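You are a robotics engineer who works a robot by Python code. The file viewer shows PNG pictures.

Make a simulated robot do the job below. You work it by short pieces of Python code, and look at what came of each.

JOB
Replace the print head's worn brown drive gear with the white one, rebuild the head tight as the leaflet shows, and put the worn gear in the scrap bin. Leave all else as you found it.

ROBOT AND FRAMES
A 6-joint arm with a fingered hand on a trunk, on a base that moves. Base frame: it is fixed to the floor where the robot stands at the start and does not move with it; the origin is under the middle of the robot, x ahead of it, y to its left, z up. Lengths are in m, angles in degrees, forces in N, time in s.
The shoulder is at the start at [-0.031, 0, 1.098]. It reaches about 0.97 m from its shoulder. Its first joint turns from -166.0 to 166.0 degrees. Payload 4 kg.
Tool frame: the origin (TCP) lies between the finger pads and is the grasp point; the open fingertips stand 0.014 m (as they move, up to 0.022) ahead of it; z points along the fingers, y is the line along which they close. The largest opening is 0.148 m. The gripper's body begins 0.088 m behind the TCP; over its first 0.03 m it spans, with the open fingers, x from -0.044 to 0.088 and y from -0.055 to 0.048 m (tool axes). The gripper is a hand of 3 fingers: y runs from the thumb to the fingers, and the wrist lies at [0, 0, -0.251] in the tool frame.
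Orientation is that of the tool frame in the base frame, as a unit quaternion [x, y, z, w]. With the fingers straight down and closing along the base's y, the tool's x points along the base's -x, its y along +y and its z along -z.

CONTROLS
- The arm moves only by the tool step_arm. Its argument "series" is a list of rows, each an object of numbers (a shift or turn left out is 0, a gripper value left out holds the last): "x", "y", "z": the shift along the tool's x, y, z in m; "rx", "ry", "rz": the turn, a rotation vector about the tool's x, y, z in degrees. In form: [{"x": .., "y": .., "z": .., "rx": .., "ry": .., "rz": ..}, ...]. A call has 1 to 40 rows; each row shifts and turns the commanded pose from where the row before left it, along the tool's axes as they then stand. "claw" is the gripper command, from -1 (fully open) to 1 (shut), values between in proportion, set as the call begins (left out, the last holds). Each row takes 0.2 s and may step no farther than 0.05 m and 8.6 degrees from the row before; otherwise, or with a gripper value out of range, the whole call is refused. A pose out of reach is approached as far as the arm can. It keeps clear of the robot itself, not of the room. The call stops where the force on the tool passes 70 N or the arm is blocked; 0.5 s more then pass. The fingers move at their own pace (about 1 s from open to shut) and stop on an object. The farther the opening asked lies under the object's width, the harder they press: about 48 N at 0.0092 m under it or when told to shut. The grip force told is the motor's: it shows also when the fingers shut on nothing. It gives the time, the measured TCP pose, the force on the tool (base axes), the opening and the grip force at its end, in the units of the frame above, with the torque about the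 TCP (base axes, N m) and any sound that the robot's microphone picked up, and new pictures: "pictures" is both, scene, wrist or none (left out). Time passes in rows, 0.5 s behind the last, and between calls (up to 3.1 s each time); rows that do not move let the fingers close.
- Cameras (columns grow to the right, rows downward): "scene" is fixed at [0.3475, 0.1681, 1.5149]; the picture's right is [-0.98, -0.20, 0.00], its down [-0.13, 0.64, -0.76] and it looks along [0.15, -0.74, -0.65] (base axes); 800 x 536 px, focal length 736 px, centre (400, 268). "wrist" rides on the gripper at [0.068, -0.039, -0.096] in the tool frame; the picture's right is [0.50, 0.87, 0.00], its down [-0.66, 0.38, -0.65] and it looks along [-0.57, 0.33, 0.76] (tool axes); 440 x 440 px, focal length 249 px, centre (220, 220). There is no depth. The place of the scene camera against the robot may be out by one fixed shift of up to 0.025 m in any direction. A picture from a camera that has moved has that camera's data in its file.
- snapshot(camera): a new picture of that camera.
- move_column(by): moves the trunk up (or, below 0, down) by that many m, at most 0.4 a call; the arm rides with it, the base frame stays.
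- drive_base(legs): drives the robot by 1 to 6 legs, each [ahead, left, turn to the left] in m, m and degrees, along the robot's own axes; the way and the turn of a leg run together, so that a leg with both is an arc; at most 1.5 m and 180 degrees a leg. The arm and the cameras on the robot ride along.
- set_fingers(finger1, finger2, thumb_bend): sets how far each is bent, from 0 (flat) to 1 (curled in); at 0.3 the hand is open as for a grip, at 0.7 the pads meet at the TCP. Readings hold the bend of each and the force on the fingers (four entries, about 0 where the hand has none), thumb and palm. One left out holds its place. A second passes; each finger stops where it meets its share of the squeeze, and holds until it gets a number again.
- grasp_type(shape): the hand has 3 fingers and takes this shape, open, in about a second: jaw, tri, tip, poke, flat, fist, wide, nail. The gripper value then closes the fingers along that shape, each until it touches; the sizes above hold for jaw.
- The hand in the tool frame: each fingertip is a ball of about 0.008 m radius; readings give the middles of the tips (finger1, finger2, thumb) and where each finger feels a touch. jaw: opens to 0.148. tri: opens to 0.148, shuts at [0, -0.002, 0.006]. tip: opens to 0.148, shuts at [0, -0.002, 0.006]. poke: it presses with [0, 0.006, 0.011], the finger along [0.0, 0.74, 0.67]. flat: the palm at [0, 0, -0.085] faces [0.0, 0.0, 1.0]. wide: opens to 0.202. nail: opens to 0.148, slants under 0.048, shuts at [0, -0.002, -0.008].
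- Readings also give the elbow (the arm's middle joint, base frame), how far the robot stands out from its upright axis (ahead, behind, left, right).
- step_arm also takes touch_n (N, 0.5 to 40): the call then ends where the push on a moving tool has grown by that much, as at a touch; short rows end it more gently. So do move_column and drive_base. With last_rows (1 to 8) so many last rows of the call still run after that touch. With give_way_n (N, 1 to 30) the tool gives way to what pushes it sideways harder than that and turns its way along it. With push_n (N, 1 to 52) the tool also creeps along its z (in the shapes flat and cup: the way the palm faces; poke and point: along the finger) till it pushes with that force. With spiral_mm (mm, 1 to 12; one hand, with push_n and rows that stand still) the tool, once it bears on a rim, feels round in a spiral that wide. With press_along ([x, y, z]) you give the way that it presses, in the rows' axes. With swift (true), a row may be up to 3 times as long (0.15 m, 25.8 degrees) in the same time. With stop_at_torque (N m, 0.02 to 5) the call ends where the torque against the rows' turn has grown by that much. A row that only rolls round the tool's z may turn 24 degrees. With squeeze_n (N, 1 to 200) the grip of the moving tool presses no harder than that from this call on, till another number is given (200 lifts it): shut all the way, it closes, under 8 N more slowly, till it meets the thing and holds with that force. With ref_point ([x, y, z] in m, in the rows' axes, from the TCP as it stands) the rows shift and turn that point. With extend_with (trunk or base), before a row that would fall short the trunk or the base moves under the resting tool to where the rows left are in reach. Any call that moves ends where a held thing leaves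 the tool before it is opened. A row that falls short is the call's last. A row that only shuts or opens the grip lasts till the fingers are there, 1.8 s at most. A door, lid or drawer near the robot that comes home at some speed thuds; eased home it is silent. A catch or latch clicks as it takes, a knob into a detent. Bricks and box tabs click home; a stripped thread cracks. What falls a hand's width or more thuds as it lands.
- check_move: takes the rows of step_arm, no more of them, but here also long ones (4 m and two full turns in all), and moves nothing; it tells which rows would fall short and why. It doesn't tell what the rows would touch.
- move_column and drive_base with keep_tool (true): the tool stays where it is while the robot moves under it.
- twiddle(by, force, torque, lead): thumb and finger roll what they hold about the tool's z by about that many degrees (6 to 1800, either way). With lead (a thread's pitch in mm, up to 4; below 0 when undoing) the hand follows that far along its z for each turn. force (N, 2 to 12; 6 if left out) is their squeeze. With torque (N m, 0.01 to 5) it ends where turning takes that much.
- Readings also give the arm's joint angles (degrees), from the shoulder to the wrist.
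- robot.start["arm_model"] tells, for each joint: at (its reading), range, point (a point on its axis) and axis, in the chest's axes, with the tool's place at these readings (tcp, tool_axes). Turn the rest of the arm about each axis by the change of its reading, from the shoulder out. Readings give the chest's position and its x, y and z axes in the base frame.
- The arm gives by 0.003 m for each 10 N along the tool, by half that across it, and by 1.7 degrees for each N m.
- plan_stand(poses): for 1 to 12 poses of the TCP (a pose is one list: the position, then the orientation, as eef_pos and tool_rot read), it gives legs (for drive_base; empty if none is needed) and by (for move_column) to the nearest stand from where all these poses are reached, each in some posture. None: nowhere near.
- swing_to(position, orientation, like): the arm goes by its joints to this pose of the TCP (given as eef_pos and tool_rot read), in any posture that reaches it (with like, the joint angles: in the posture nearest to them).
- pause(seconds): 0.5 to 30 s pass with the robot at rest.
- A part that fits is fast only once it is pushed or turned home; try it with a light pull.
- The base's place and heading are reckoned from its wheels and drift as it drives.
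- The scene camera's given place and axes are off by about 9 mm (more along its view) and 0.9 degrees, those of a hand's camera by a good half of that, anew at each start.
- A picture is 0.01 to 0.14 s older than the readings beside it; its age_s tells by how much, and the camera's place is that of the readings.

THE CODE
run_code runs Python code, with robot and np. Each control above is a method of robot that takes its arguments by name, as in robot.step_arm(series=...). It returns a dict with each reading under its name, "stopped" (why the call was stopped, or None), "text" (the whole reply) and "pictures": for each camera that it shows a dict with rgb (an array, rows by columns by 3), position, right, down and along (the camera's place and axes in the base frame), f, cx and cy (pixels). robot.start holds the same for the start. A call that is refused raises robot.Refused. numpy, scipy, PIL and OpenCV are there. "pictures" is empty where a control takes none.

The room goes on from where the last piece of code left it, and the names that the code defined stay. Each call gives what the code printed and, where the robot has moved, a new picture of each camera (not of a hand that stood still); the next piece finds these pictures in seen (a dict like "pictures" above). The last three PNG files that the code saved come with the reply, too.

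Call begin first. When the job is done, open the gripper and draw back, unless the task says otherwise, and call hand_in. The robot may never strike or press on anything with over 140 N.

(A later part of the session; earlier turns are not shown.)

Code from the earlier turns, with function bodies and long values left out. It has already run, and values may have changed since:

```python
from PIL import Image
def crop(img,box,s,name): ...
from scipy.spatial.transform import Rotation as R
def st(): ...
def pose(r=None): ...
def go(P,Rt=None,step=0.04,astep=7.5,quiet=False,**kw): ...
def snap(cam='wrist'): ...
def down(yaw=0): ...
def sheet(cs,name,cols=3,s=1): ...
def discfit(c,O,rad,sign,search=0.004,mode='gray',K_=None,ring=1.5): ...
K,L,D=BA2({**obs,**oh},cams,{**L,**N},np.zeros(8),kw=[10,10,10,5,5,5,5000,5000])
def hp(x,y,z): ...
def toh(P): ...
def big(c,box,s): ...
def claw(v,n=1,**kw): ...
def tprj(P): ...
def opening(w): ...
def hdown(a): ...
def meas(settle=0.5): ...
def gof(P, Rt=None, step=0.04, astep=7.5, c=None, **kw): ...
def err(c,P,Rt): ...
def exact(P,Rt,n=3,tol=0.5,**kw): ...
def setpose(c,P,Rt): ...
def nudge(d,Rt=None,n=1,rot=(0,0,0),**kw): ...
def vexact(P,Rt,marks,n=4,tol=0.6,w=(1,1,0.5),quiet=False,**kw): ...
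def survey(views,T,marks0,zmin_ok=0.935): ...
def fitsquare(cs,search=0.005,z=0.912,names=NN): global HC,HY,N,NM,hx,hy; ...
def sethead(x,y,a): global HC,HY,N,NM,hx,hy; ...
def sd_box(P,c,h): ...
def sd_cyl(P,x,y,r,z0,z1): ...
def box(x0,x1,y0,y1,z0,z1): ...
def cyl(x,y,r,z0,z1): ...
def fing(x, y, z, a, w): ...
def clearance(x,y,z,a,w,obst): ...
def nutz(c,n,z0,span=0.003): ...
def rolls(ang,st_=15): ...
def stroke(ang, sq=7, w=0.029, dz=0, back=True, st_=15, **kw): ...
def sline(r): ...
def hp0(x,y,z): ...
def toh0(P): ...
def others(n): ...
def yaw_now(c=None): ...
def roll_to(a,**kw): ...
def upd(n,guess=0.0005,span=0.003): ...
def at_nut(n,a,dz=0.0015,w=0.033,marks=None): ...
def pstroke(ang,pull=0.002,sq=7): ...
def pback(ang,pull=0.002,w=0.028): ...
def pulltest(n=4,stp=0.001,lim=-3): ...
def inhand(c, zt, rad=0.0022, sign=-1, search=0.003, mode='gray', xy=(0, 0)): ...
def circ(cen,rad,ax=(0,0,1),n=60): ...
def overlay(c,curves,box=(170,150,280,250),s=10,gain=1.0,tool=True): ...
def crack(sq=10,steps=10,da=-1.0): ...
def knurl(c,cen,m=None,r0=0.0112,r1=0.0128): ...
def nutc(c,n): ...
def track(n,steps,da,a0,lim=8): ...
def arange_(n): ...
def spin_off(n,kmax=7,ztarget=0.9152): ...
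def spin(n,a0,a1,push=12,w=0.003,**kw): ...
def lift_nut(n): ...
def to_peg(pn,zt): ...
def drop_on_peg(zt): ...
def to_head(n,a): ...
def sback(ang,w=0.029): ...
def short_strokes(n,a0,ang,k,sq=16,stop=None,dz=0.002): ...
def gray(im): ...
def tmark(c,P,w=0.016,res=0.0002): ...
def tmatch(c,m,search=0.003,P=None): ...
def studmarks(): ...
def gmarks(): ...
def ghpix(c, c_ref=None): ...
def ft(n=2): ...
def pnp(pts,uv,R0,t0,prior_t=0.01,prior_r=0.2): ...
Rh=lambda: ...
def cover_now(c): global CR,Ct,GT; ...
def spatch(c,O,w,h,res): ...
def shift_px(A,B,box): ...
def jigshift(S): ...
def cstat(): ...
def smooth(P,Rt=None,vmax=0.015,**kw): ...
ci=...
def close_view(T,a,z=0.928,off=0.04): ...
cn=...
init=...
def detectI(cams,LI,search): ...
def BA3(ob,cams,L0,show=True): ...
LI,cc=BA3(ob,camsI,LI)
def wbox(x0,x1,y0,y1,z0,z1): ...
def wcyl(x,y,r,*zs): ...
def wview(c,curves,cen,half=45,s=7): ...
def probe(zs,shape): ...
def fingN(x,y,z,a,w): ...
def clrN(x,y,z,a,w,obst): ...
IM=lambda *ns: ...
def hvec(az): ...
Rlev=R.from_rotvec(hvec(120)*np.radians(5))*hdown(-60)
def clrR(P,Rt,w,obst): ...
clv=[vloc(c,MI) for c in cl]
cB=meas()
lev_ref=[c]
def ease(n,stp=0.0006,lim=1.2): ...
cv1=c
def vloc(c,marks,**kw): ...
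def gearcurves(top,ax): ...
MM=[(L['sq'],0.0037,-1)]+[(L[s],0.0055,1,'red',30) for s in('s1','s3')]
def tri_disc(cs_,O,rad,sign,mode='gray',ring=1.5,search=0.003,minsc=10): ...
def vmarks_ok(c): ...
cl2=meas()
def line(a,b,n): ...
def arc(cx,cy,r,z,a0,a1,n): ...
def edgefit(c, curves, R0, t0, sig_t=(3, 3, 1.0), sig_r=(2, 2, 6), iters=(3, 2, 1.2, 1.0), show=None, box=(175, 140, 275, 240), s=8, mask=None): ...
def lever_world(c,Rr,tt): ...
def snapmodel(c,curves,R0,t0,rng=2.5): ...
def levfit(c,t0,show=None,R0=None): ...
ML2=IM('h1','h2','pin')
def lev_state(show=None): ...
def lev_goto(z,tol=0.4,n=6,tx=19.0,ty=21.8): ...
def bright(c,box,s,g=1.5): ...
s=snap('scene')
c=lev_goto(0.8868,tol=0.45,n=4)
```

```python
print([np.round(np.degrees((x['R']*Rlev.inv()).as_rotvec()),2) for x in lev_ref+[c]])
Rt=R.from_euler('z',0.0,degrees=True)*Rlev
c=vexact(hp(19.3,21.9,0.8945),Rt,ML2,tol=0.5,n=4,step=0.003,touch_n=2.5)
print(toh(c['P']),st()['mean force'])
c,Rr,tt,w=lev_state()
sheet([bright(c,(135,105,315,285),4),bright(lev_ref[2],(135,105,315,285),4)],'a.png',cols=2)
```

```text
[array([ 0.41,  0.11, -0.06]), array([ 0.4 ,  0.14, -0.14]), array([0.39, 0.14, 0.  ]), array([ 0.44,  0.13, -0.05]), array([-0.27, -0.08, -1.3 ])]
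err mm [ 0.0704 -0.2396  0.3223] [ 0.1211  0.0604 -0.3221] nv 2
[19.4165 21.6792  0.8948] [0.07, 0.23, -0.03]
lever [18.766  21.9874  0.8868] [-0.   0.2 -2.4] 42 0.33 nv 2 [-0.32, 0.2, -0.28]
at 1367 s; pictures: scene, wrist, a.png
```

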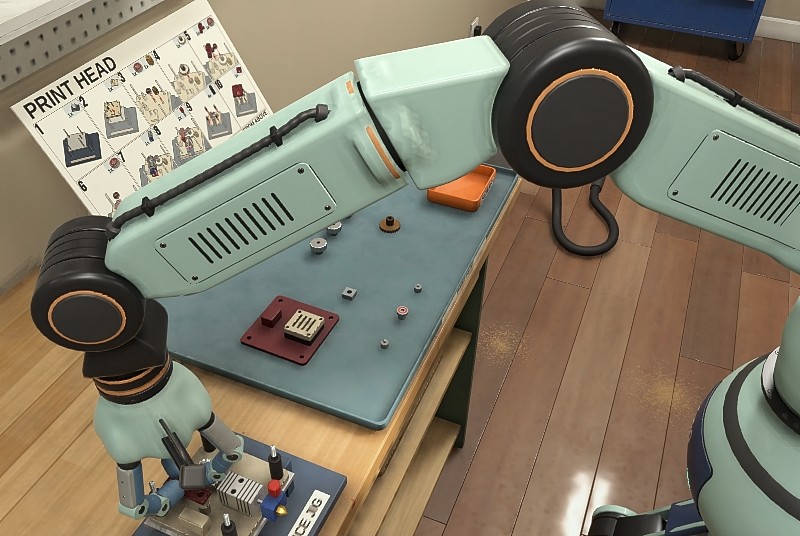

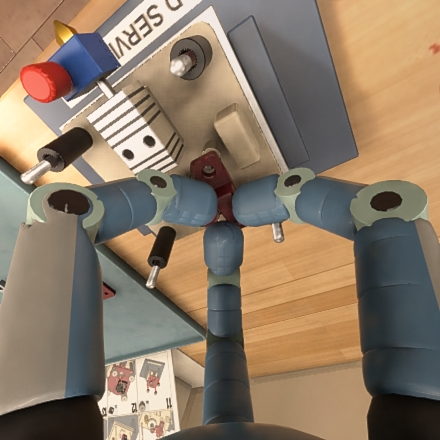

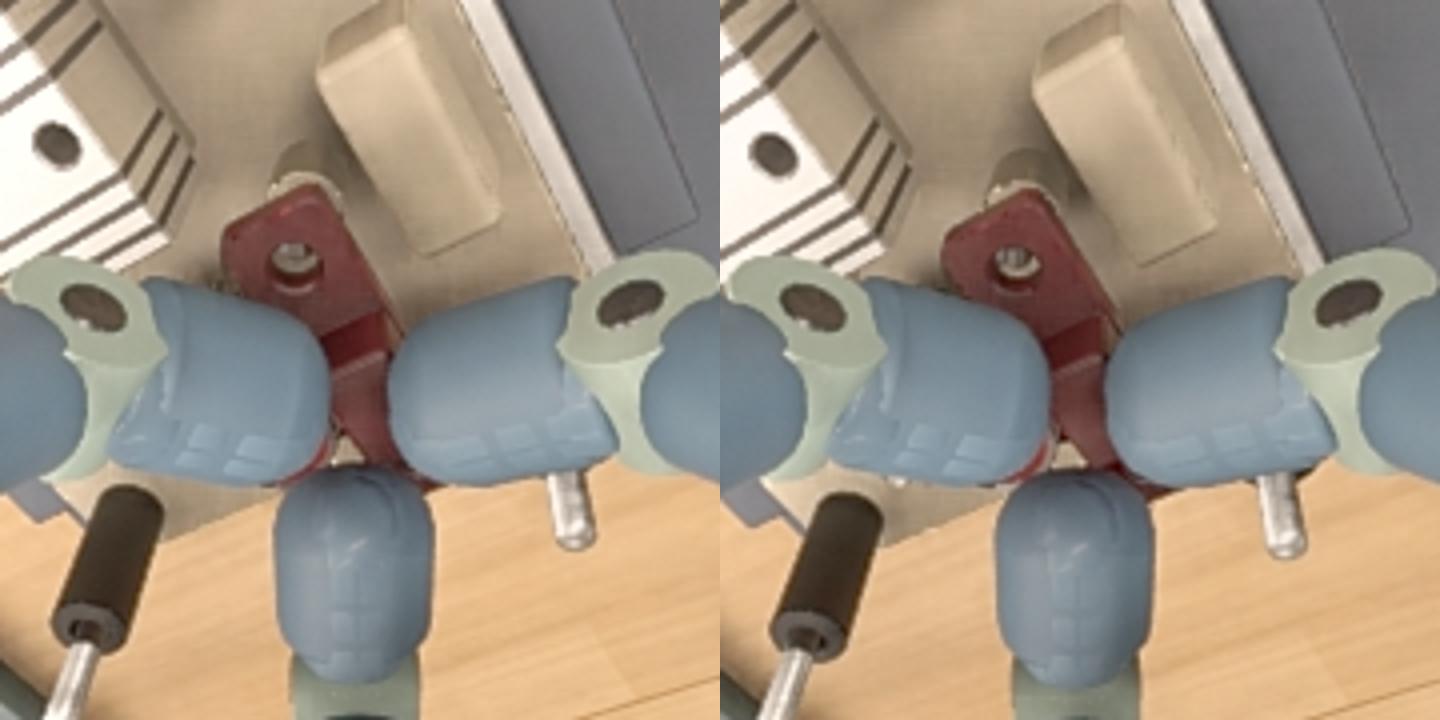

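```python
r=nudge([0,0,-0.006],n=6,touch_n=2.5); print(toh(np.array(r['eef_pos'])),sline(r))
c,Rr,tt,w=lev_state(); print(toh(c['P']))
sheet([bright(c,(135,105,315,285),4),bright(lev_ref[0],(135,105,315,285),4)],'a.png',cols=2)
```

```text
[19.2344 22.9251  0.8903] F[0.8, -1.3, -0.1] Tz-0.01 op0.0090 ff[4.7, 5.6, 6.4] J7 4.9 
lever [18.6635 22.2908  0.8823] [ 0.3  0.7 -2.1] 41 0.34 nv 2 [0.62, -0.29, 0.27]
[19.6229 21.6751  0.8904]
at 1369 s; pictures: scene, wrist, a.png
```

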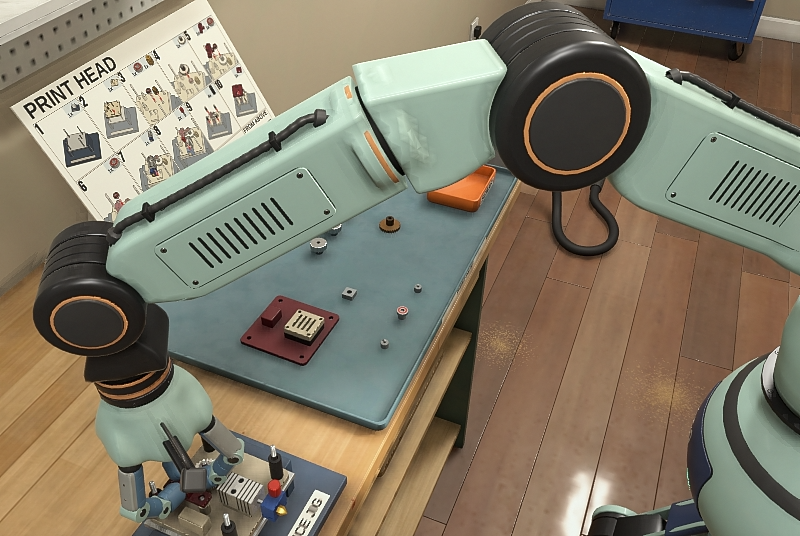

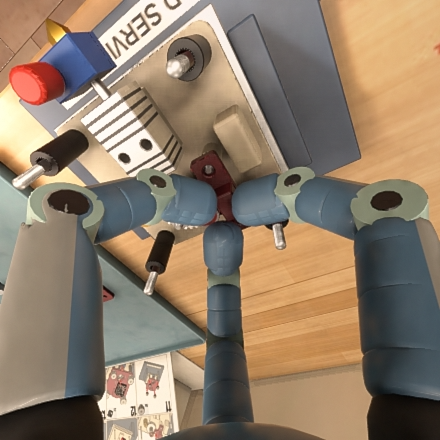

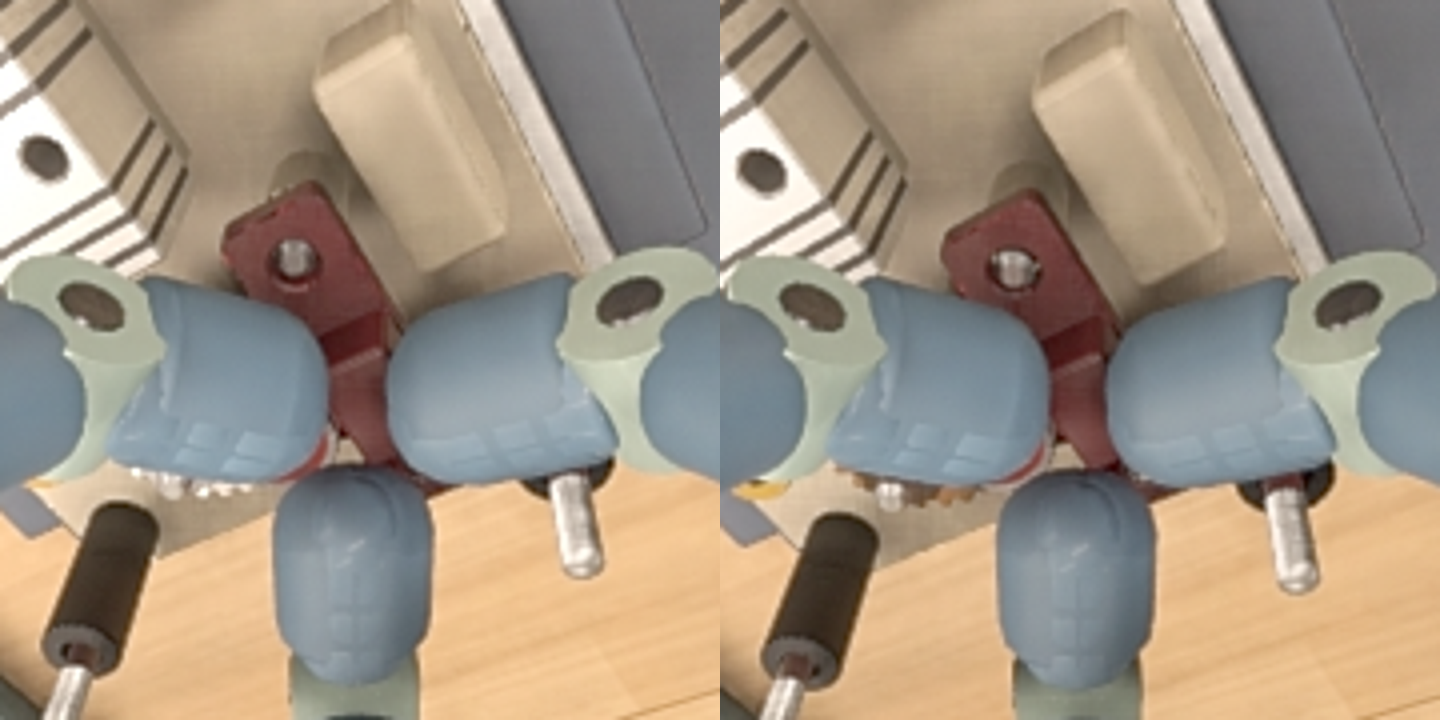

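```python
r=nudge([0,0,-0.006],n=6,touch_n=2.5); print(toh(np.array(r['eef_pos'])),sline(r))
c,Rr,tt,w=lev_state(); print(toh(c['P']))
if not r['stopped']:
    ease(6)
    c,Rr,tt,w=lev_state(); print(toh(c['P']))
sheet([bright(c,(135,105,315,285),4),bright(cv1,(135,105,315,285),4)],'a.png',cols=2); print(toh(cv1['P']))
```

```text
[18.9416 22.3556  0.8836] F[1.0, 0.4, 2.3] Tz0.03 op0.0092 ff[4.9, 5.6, 6.1] J7 5.0 
lever [18.4801 23.3325  0.876 ] [0.1 0.1 0.8] 37 0.33 nv 1 [-0.04, -0.18, 1.8]
[19.0932 22.3335  0.8841]
[0.6139, -0.1851, 0.8832] [-0.33, -0.23, 1.97] [5.2, 5.9, 5.9]
lever [18.3269 23.3728  0.8757] [0.2 0.1 0.8] 36 0.33 nv 1 [0.02, -0.05, 2.08]
[19.0209 22.3113  0.8838]
[20.0716 -7.5798  0.8774]
at 1372 s; pictures: scene, wrist, a.png
```

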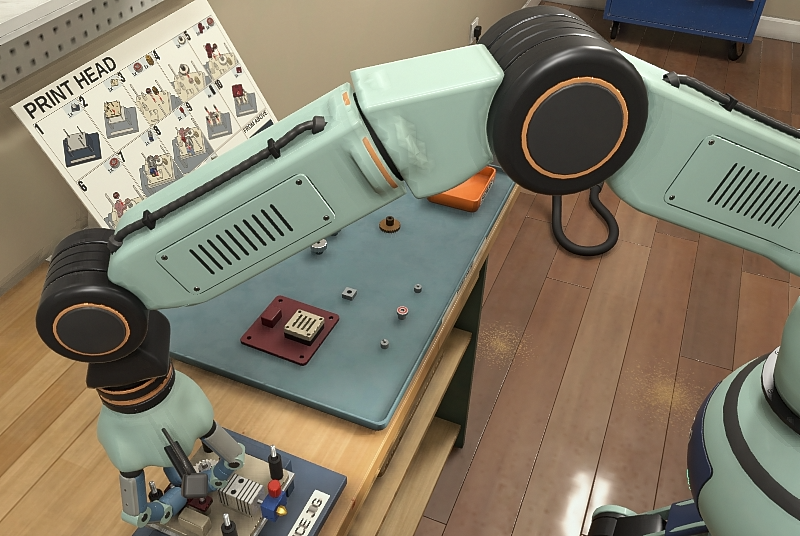

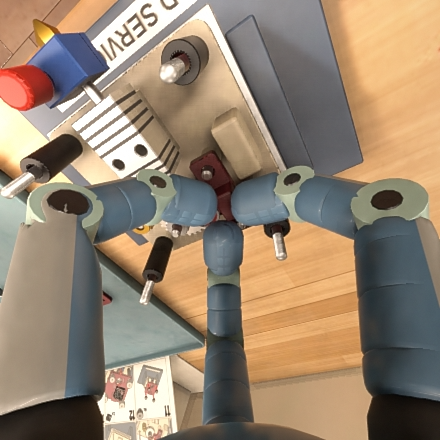

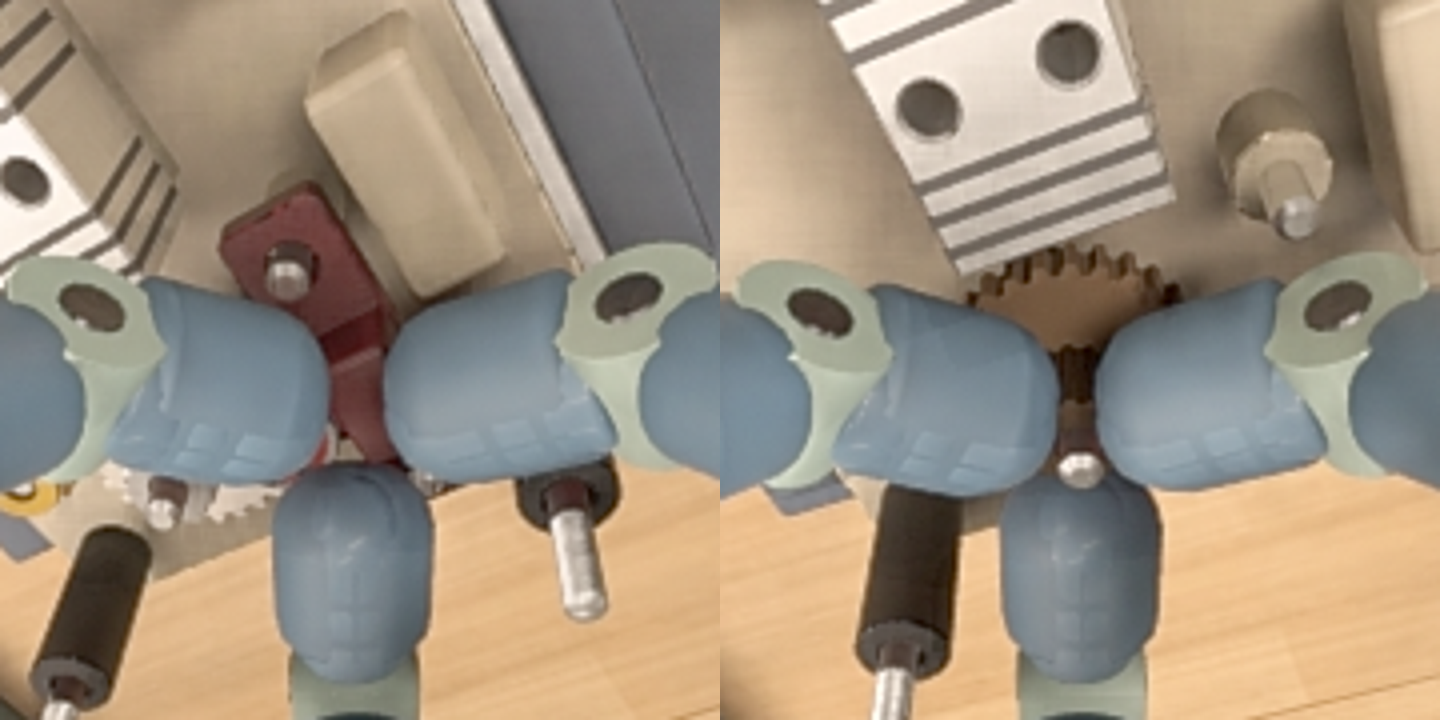

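```python
for k,v in list(globals().items()):
    if isinstance(v,dict) and 'P' in v and 'rgb' in v:
        h=toh(v['P'])
        if abs(h[0]-19)<15 and abs(h[1]-22)<8: print(k,np.round(h,4))
cnow=c
sheet([bright(cnow,(185,165,265,245),9),bright(clv,(185,165,265,245),9),bright(lev_ref[0],(185,165,265,245),9),bright(lev_ref[1],(185,165,265,245),9)],'a.png',cols=2)
```

```text
c [19.0209 22.3113  0.8838]
cB [18.0718 23.0302  0.8882]
cr [18.5213 23.2001  0.8985]
Traceback (most recent call last):
  File "code127", line 6, in <module>
    sheet([bright(cnow,(185,165,265,245),9),bright(clv,(185,165,265,245),9),bright(lev_ref[0],(185,165,265,245),9),bright(lev_ref[1],(185,165,265,245),9)],'a.png',cols=2)
                                            ~~~~~~^^^^^^^^^^^^^^^^^^^^^^^^^
  File "code118", line 4, in bright
    def bright(c,box,s,g=1.5): return np.array(Image.fromarray(np.clip(255*(c['rgb']/255.)**0.7,0,255).astype(np.uint8)).crop(box).resize(((box[2]-box[0])*s,(box[3]-box[1])*s),Image.BICUBIC))
                                                                            ~^^^^^^^
TypeError: list indices must be integers or slices, not str
at 1372 s; pictures: none, as the robot has not moved
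```

```python
print(len(clv),[np.round(toh(x['P']),4) for x in clv if isinstance(x,dict)])
B=(185,165,265,245)
sheet([bright(cnow,B,9),bright(cB,B,9),bright(lev_ref[0],B,9),bright(lev_ref[1],B,9)],'a.png',cols=2)
sheet([bright(x,(60,40,380,360),2) for x in ci[:4]],'b.png',cols=2); print([np.round(toh(x['P']),3) for x in ci],[np.round(toh(x['P']),3) for x in cn])
```

```text
2 [array([56.0448,  4.9072,  0.914 ]), array([19.118 , 39.0011,  0.9142])]
[array([  2.719, -40.805,   0.966]), array([-22.154, -19.265,   0.968]), array([-25.347,   9.897,   0.97 ]), array([-5.776, 34.   ,  0.969]), array([26.394, 32.854,  0.97 ]), array([41.275,  7.155,  0.968])] [array([-15.545,   2.675,   0.929]), array([ -5.601, -18.846,   0.928]), array([ 15.689, -27.115,   0.928]), array([ 36.582, -19.158,   0.929]), array([43.928,  1.377,  0.928]), array([35.865, 23.188,  0.928]), array([15.342, 33.217,  0.928]), array([15.047,  2.227,  0.928])]
at 1372 s; pictures: a.png, b.png
```

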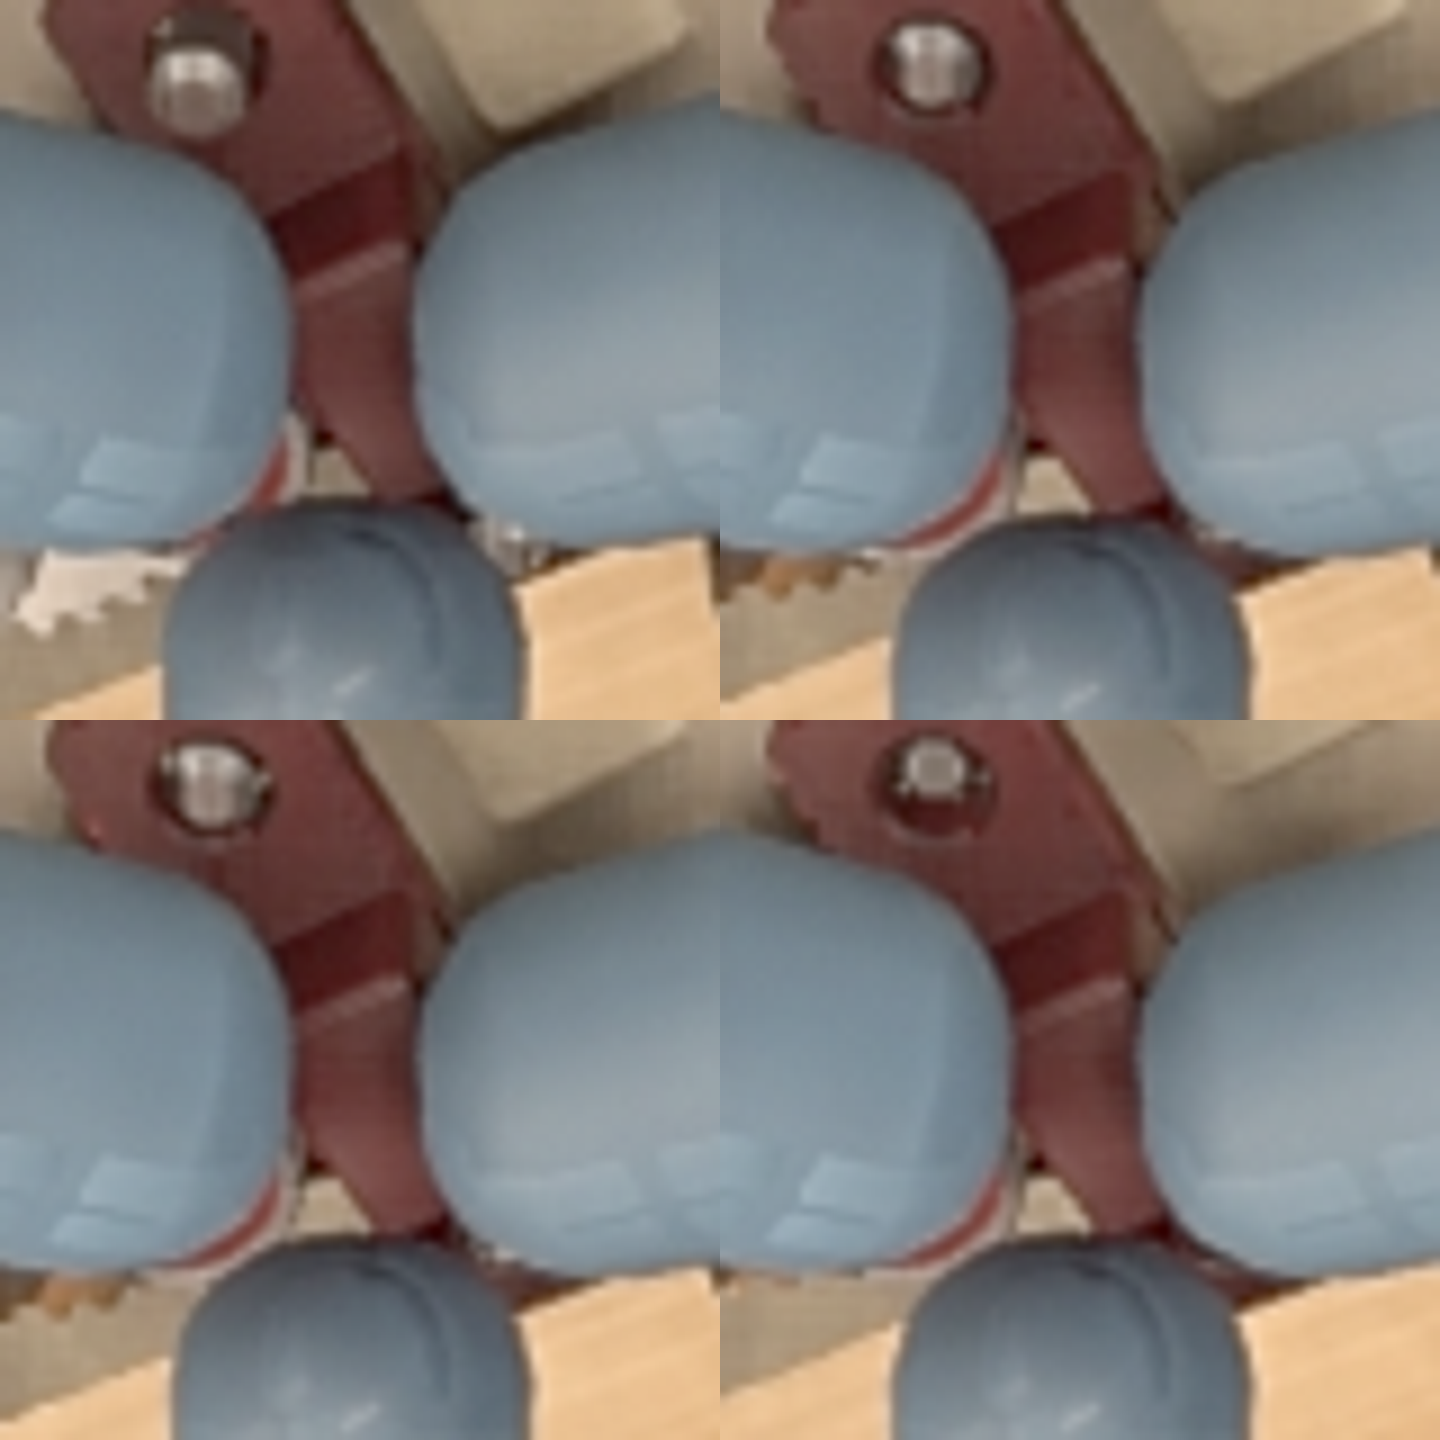

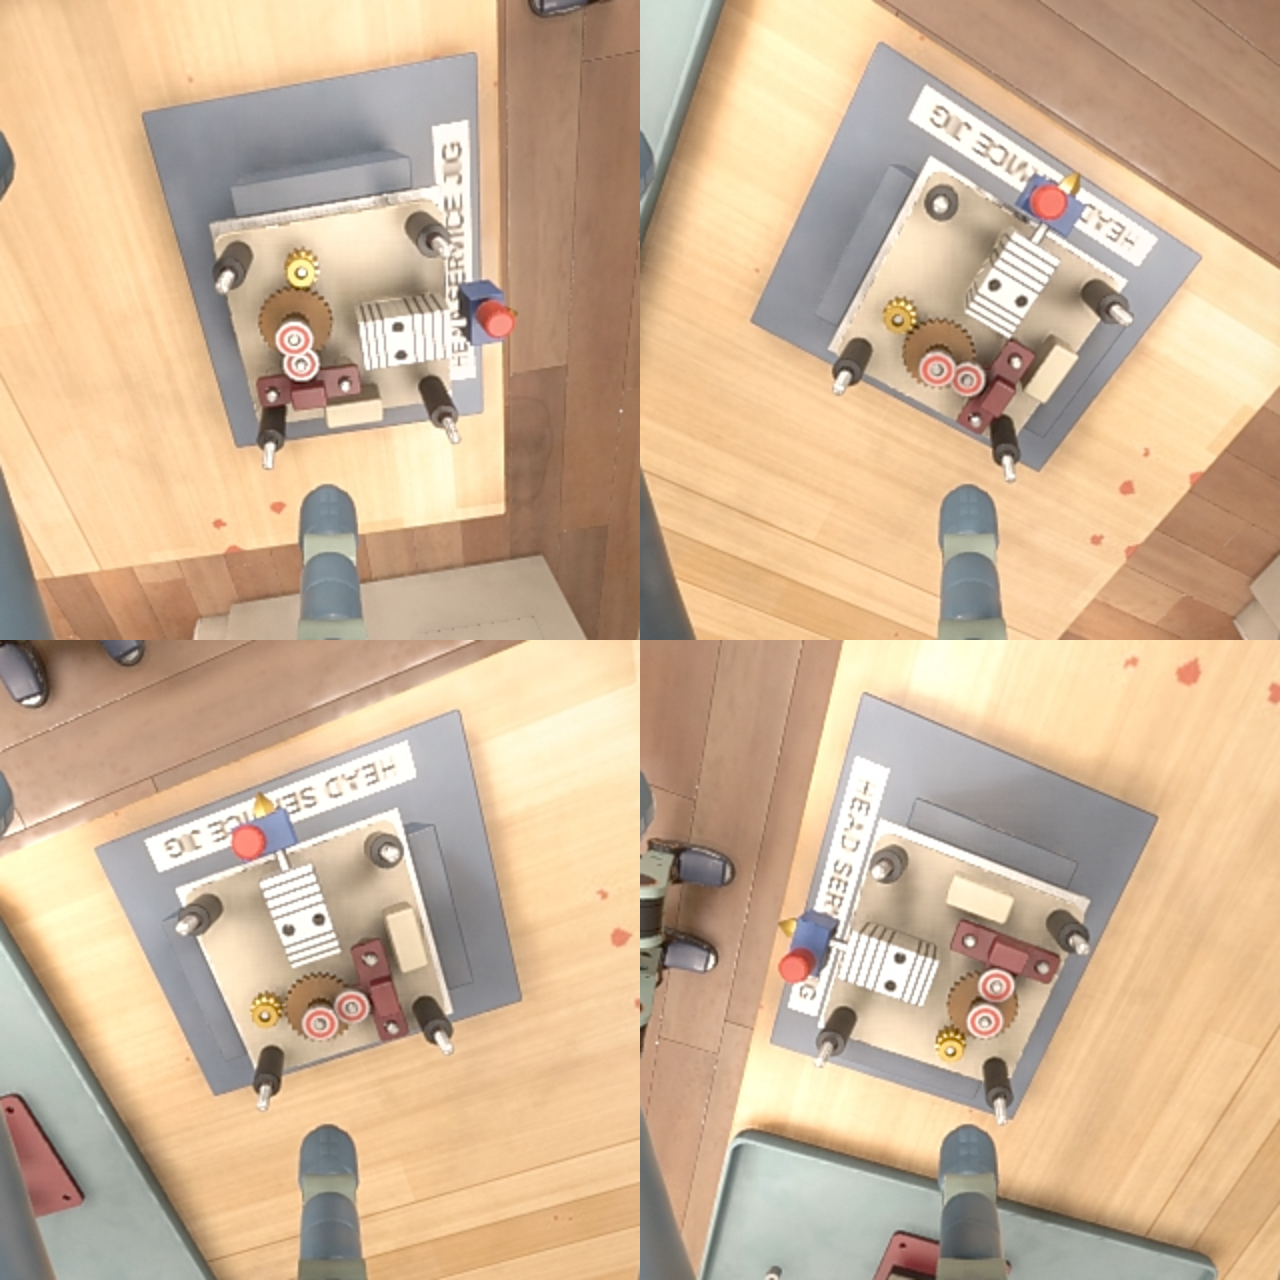

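```python
r=claw(opening(0.018),3); print(sline(r),r['mean force'])
c=meas(); cLevRel=c
r=nudge([0,0,0.02],n=8,touch_n=3); print(sline(r))
r=nudge([0,0,0.024],n=2); claw(opening(0.07),2)
T=hp(19,12,0.875)
chkv=[]
for a in (-30,20,-75):
    chkv.append(vloc(close_view(T,a,z=0.93,off=0.035),IM('h1','h2','pin')))
sheet([bright(x,(110,60,330,280),3) for x in chkv]+[bright(cLevRel,(110,100,330,320),3)],'a.png',cols=2)
for nm_ in ('ib','lp1','lp2'):
    try:
        O,e=tri_disc(chkv,LI[nm_],init[nm_][1],init[nm_][2],mode=init[nm_][3]); print(nm_,np.round(toh(O),4),'was',np.round(toh(LI[nm_]),4),e)
    except Exception as ex_: print(nm_,ex_)
```

```text
F[-0.5, -0.3, -0.6] Tz-0.01 op0.0178 ff[0.1, 0.1, 0.1] J7 5.0  [-0.13, 0.08, 0.67]
F[0.6, 0.0, -0.1] Tz0.02 op0.0178 ff[0.0, 0.0, 0.0] J7 4.9 
ib [19.9252  8.298   0.8789] was [20.1325  7.5603  0.8796] [0.5, 0.5, 0.4]
lp1 [ 1.8854 21.9458  0.8787] was [ 2.2533 21.7676  0.8788] [0.6, 0.3, 0.3]
lp2 [35.4776 21.6808  0.8789] was [36.1791 21.6393  0.8783] [0.5, 0.6, 0.5]
at 1386 s; pictures: scene, wrist, a.png
```

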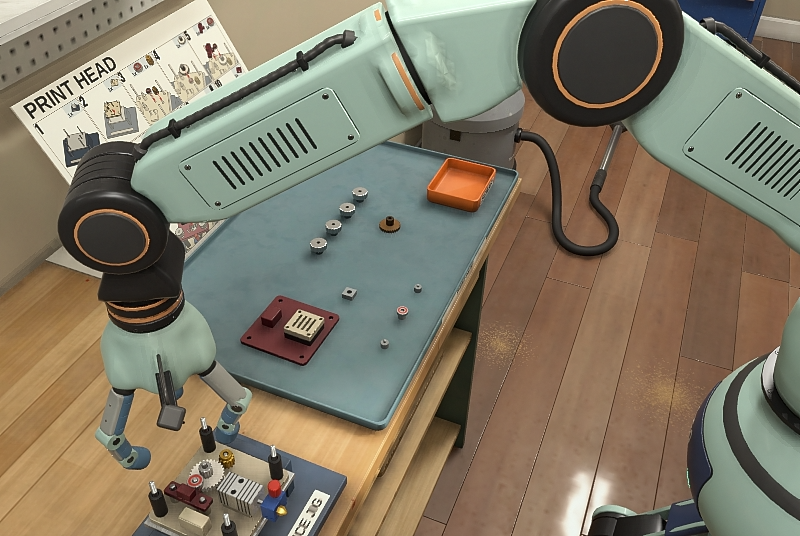

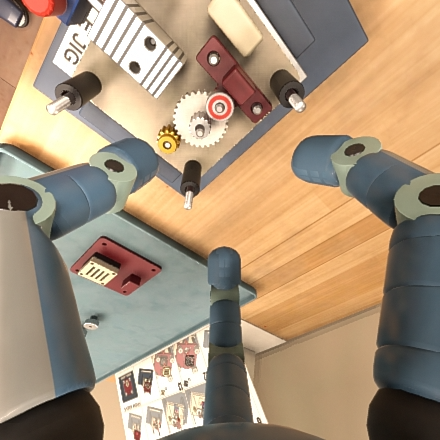

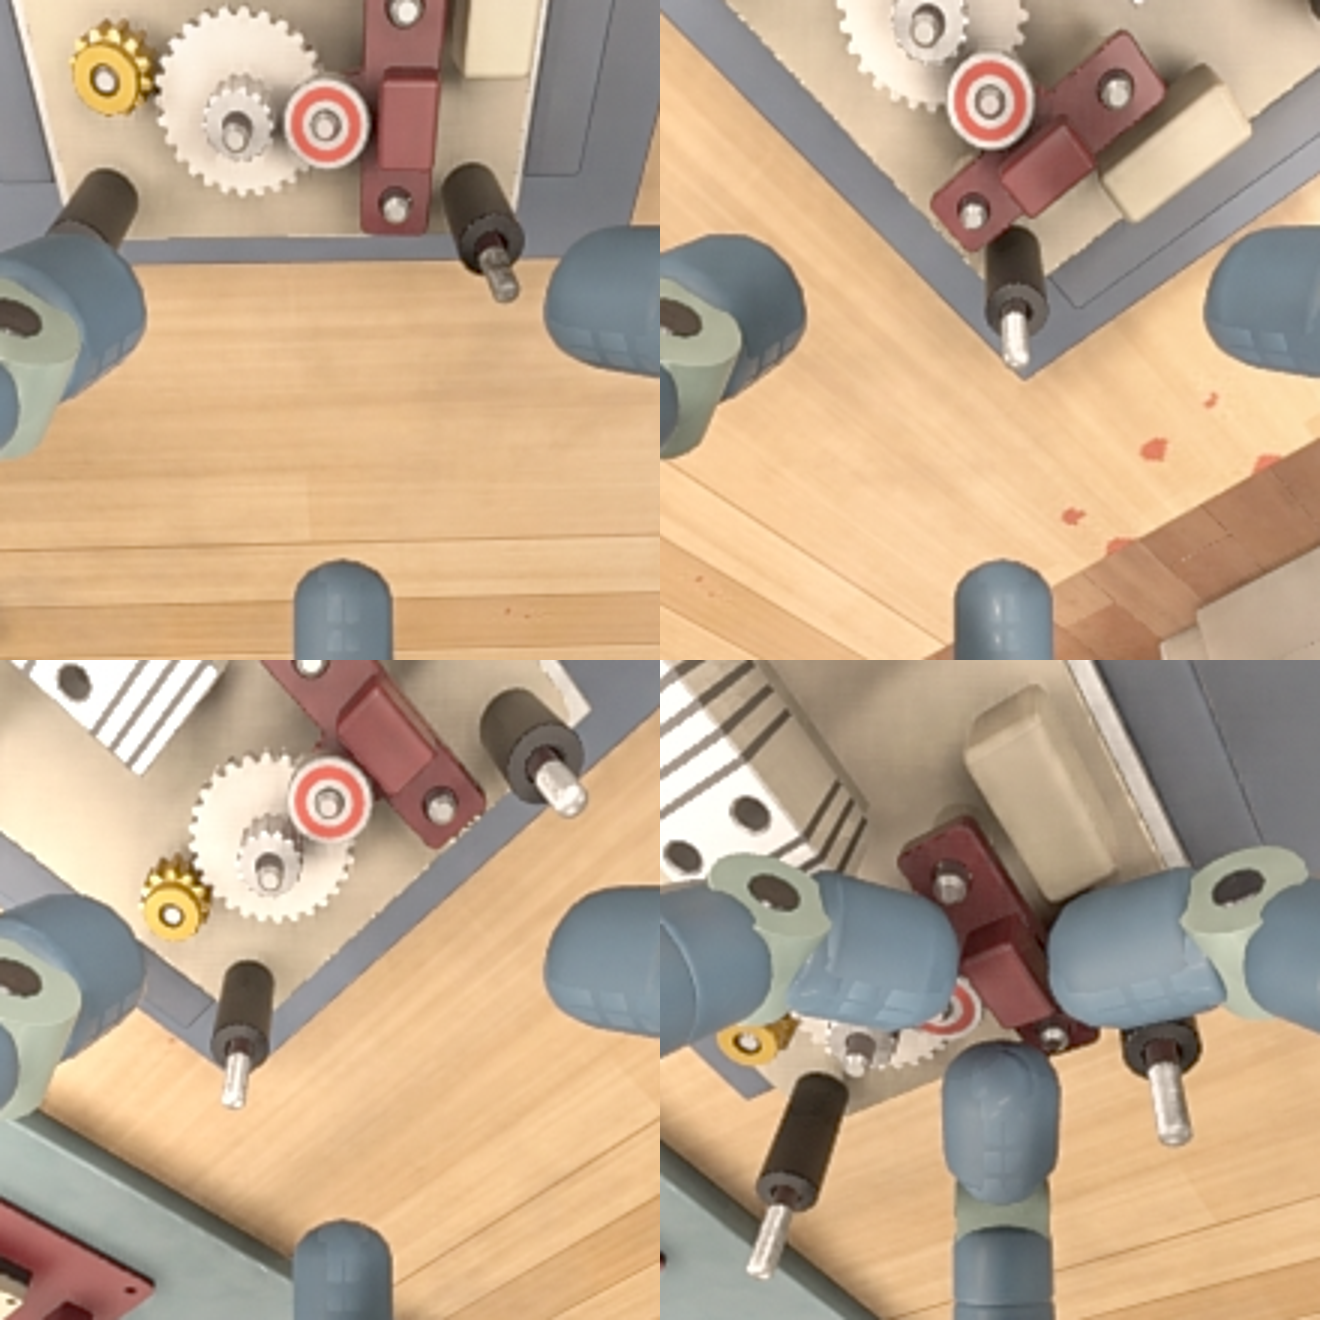

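```python
nudge([0,0,0.96-pose()[0][2]],n=2)
go([0.56,-0.45,0.96],down(-110),quiet=True)
Rt=down(-131)
print(L['s2'],MM)
PB=np.r_[L['s2'][:2]+[-0.0004,-0.0009],0.7964]
claw(opening(0.04),1)
go(PB+[0.0,0.0,0.06],Rt,quiet=True)
vs=[]
c=vloc(meas(),MM); vs.append(c); print(c.get('nv'))
go(PB+[0.0,0.0,0.03],Rt,quiet=True)
c=vloc(meas(),MM); vs.append(c); print(c.get('nv'))
print(init['tb'])
for c in vs:
    o=discfit(c,PB,init['tb'][1],init['tb'][2],search=0.003,mode=init['tb'][3]); print(o)
    o=discfit(c,PB,0.0065,1,search=0.003); print(o)
sheet([bright(x,(110,60,330,280),3) for x in vs],'a.png',cols=2)
```

```text
[ 0.4839 -0.5593  0.7913] [(array([ 0.5656, -0.5845,  0.7915]), 0.0037, -1), (array([ 0.473 , -0.6182,  0.7913]), 0.0055, 1, 'red', 30), (array([ 0.4947, -0.5003,  0.7914]), 0.0055, 1, 'red', 30)]
2
2
((20, -7, 0.887), 0.0062, 1, 'rg', 25)
(array([221.5926, 156.4605]), array([ 0.4835, -0.56  ,  0.7964]), np.float32(59.289234))
(array([221.4766, 153.735 ]), array([ 0.4838, -0.5581,  0.7964]), np.float32(44.95261))
(array([224.2909, 175.0283]), array([ 0.4836, -0.5602,  0.7964]), np.float32(61.031033))
(array([220.1295, 173.9454]), array([ 0.4814, -0.559 ,  0.7964]), np.float32(43.213356))
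at 1393 s; pictures: scene, wrist, a.png
```

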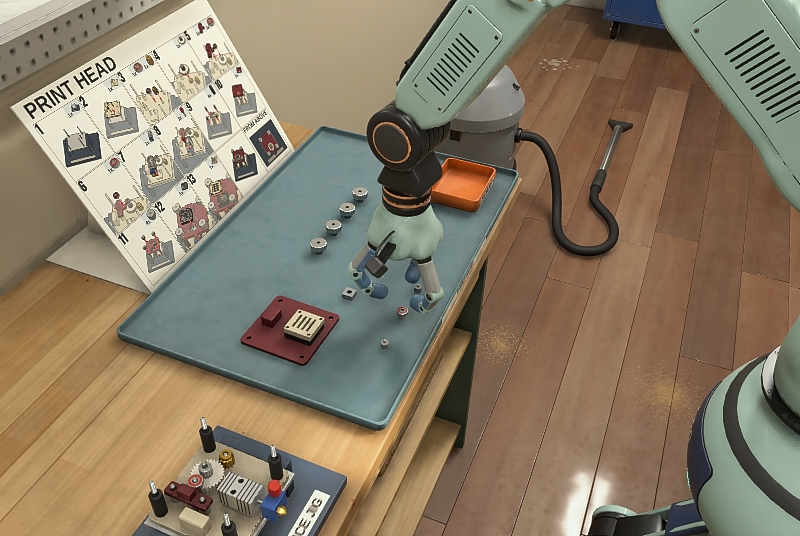

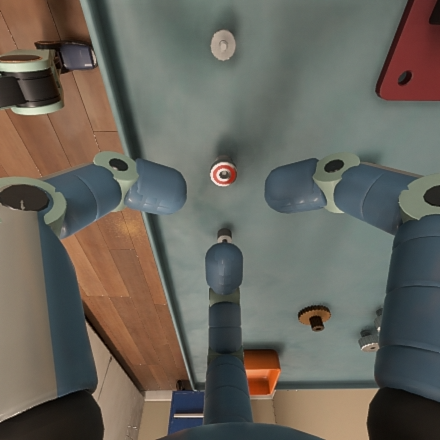

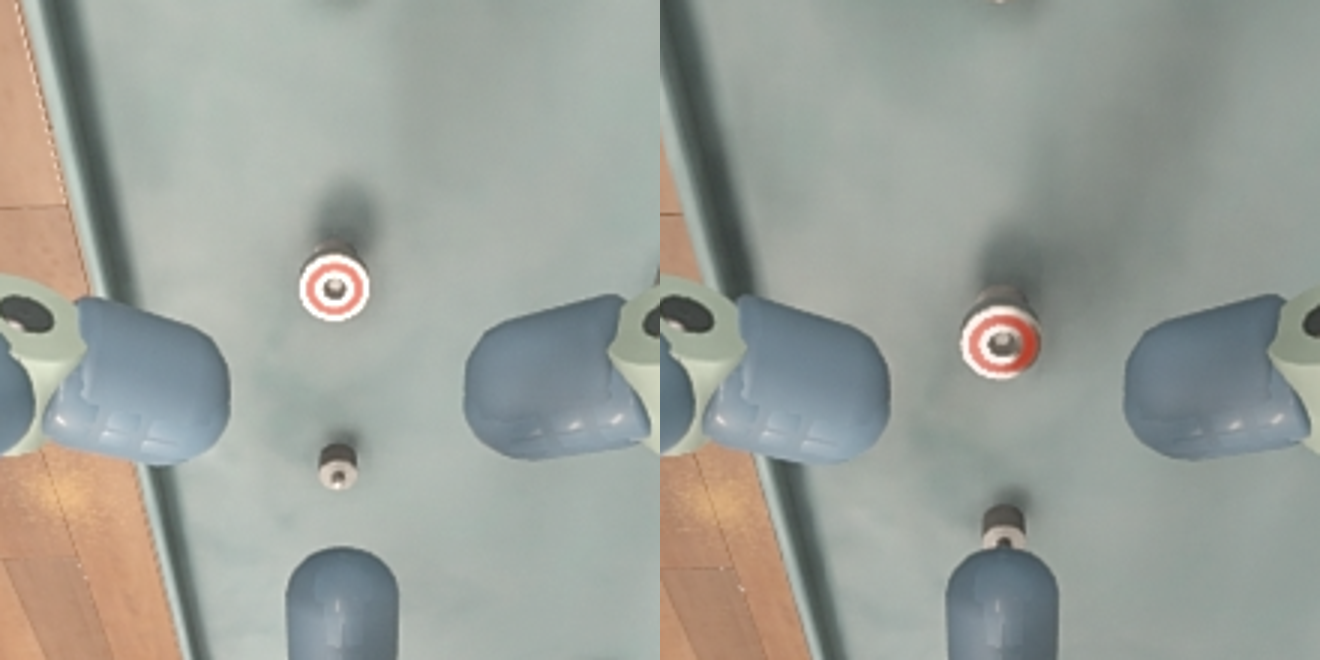

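```python
PB=np.array([0.48355,-0.5601,0.7964])
bm=[(PB,0.0062,1,'rg',25)]
claw(opening(0.020),3)
c=vexact(PB+[0,0,0.006],Rt,MM+bm,tol=0.6,step=0.008,touch_n=3); print(st()['opening'],st()['fingertips'])
v0=c
r=gof(PB+[0,0,-0.0027],Rt,c=c,step=0.002,touch_n=3); print(sline(r))
c=vexact(PB+[0,0,-0.0027],Rt,MM+bm,tol=0.5,step=0.002,touch_n=3); print(st()['mean force'])
sheet([bright(x,(165,150,285,270),6) for x in (v0,c)],'a.png',cols=2)
```

```text
err mm [-0.1501  0.1526 -0.2634] [-0.3329 -0.0881 -0.089 ] nv 2
0.0204 [[0.0161, 0.0081, -0.0089], [-0.0156, 0.0092, -0.008], [-0.0002, -0.0185, -0.0079]]
F[-0.1, -1.0, 0.0] Tz-0.02 op0.0204 ff[0.0, 0.1, 0.0] J7 20.7 
err mm [0.1376 0.1745 0.7746] [ 0.1099 -0.0109 -0.1192] nv 2
[-0.14, 0.11, 0.1]
at 1402 s; pictures: scene, wrist, a.png
```

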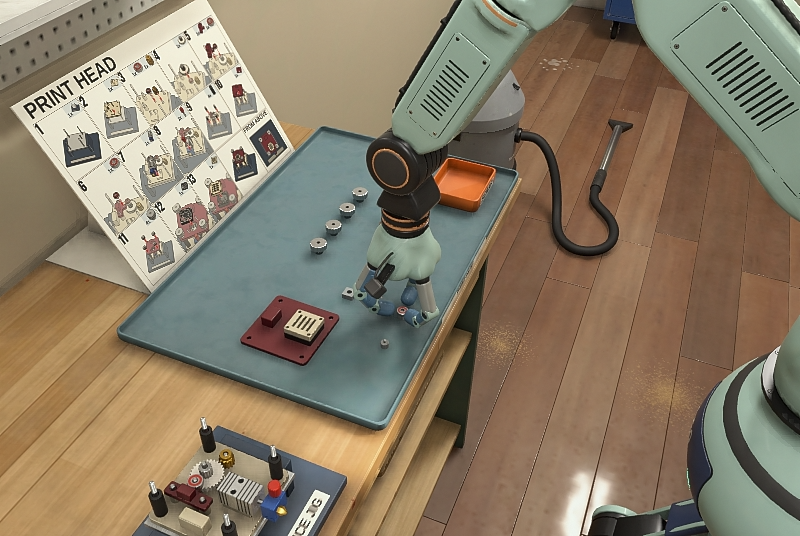

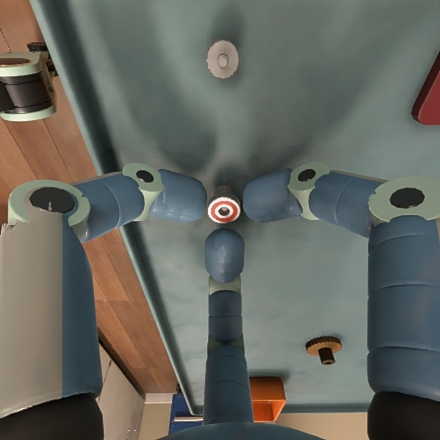

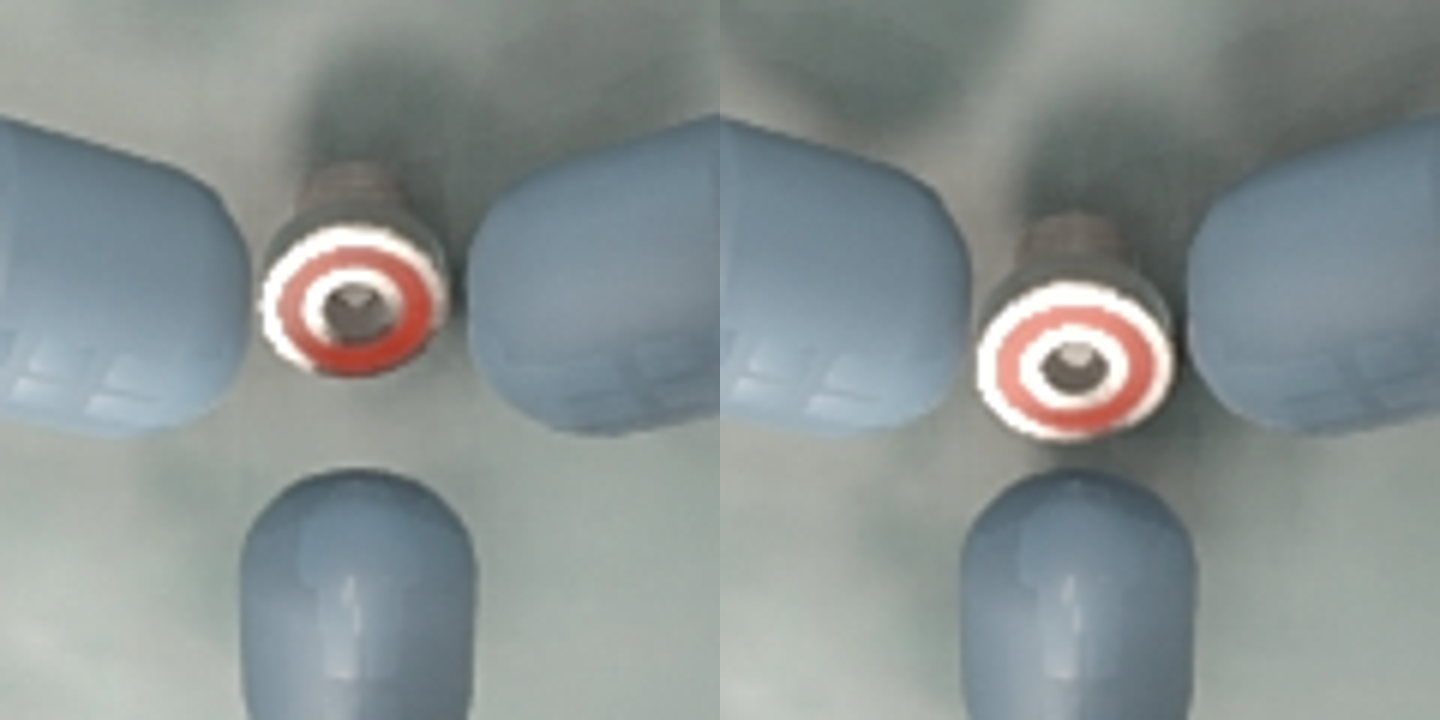

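```python
nudge([0,0,-0.0009],n=2,touch_n=3)
c=vloc(meas(),MM+bm); print(err(c,PB+[0,0,-0.0027],Rt))
r=claw(1,3,squeeze_n=5.5); print(sline(r),r['mean force'],r['fingertips'])
v0=vloc(meas(),MM)
r=nudge([0,0,0.008],n=8,touch_n=3); print(sline(r))
v1=meas(); print(inhand(v1,-0.0024,0.0027,-1),inhand(v1,-0.0024,0.0062,1,mode='rg'))
sheet([bright(x,(165,150,285,270),6) for x in (v0,v1)],'a.png',cols=2)
```

```text
(array([-0.8986, -0.0766, -0.2   ]), array([ 0.063 , -0.089 , -0.1051]))
F[0.7, 0.2, 1.9] Tz0.03 op0.0104 ff[4.9, 4.3, 4.9] J7 21.2  [0.06, -0.09, 1.32] [[0.0116, 0.0075, -0.0083], [-0.0107, 0.0065, -0.0075], [-0.0009, -0.0131, -0.0085]]
F[-0.2, 0.0, 0.3] Tz-0.02 op0.0103 ff[4.6, 3.6, 4.7] J7 21.3 
(array([ 0.0005, -0.0001, -0.0024]), np.float32(81.05282)) (array([ 0.0002,  0.0003, -0.0024]), np.float32(32.129448))
at 1407 s; pictures: scene, wrist, a.png
```

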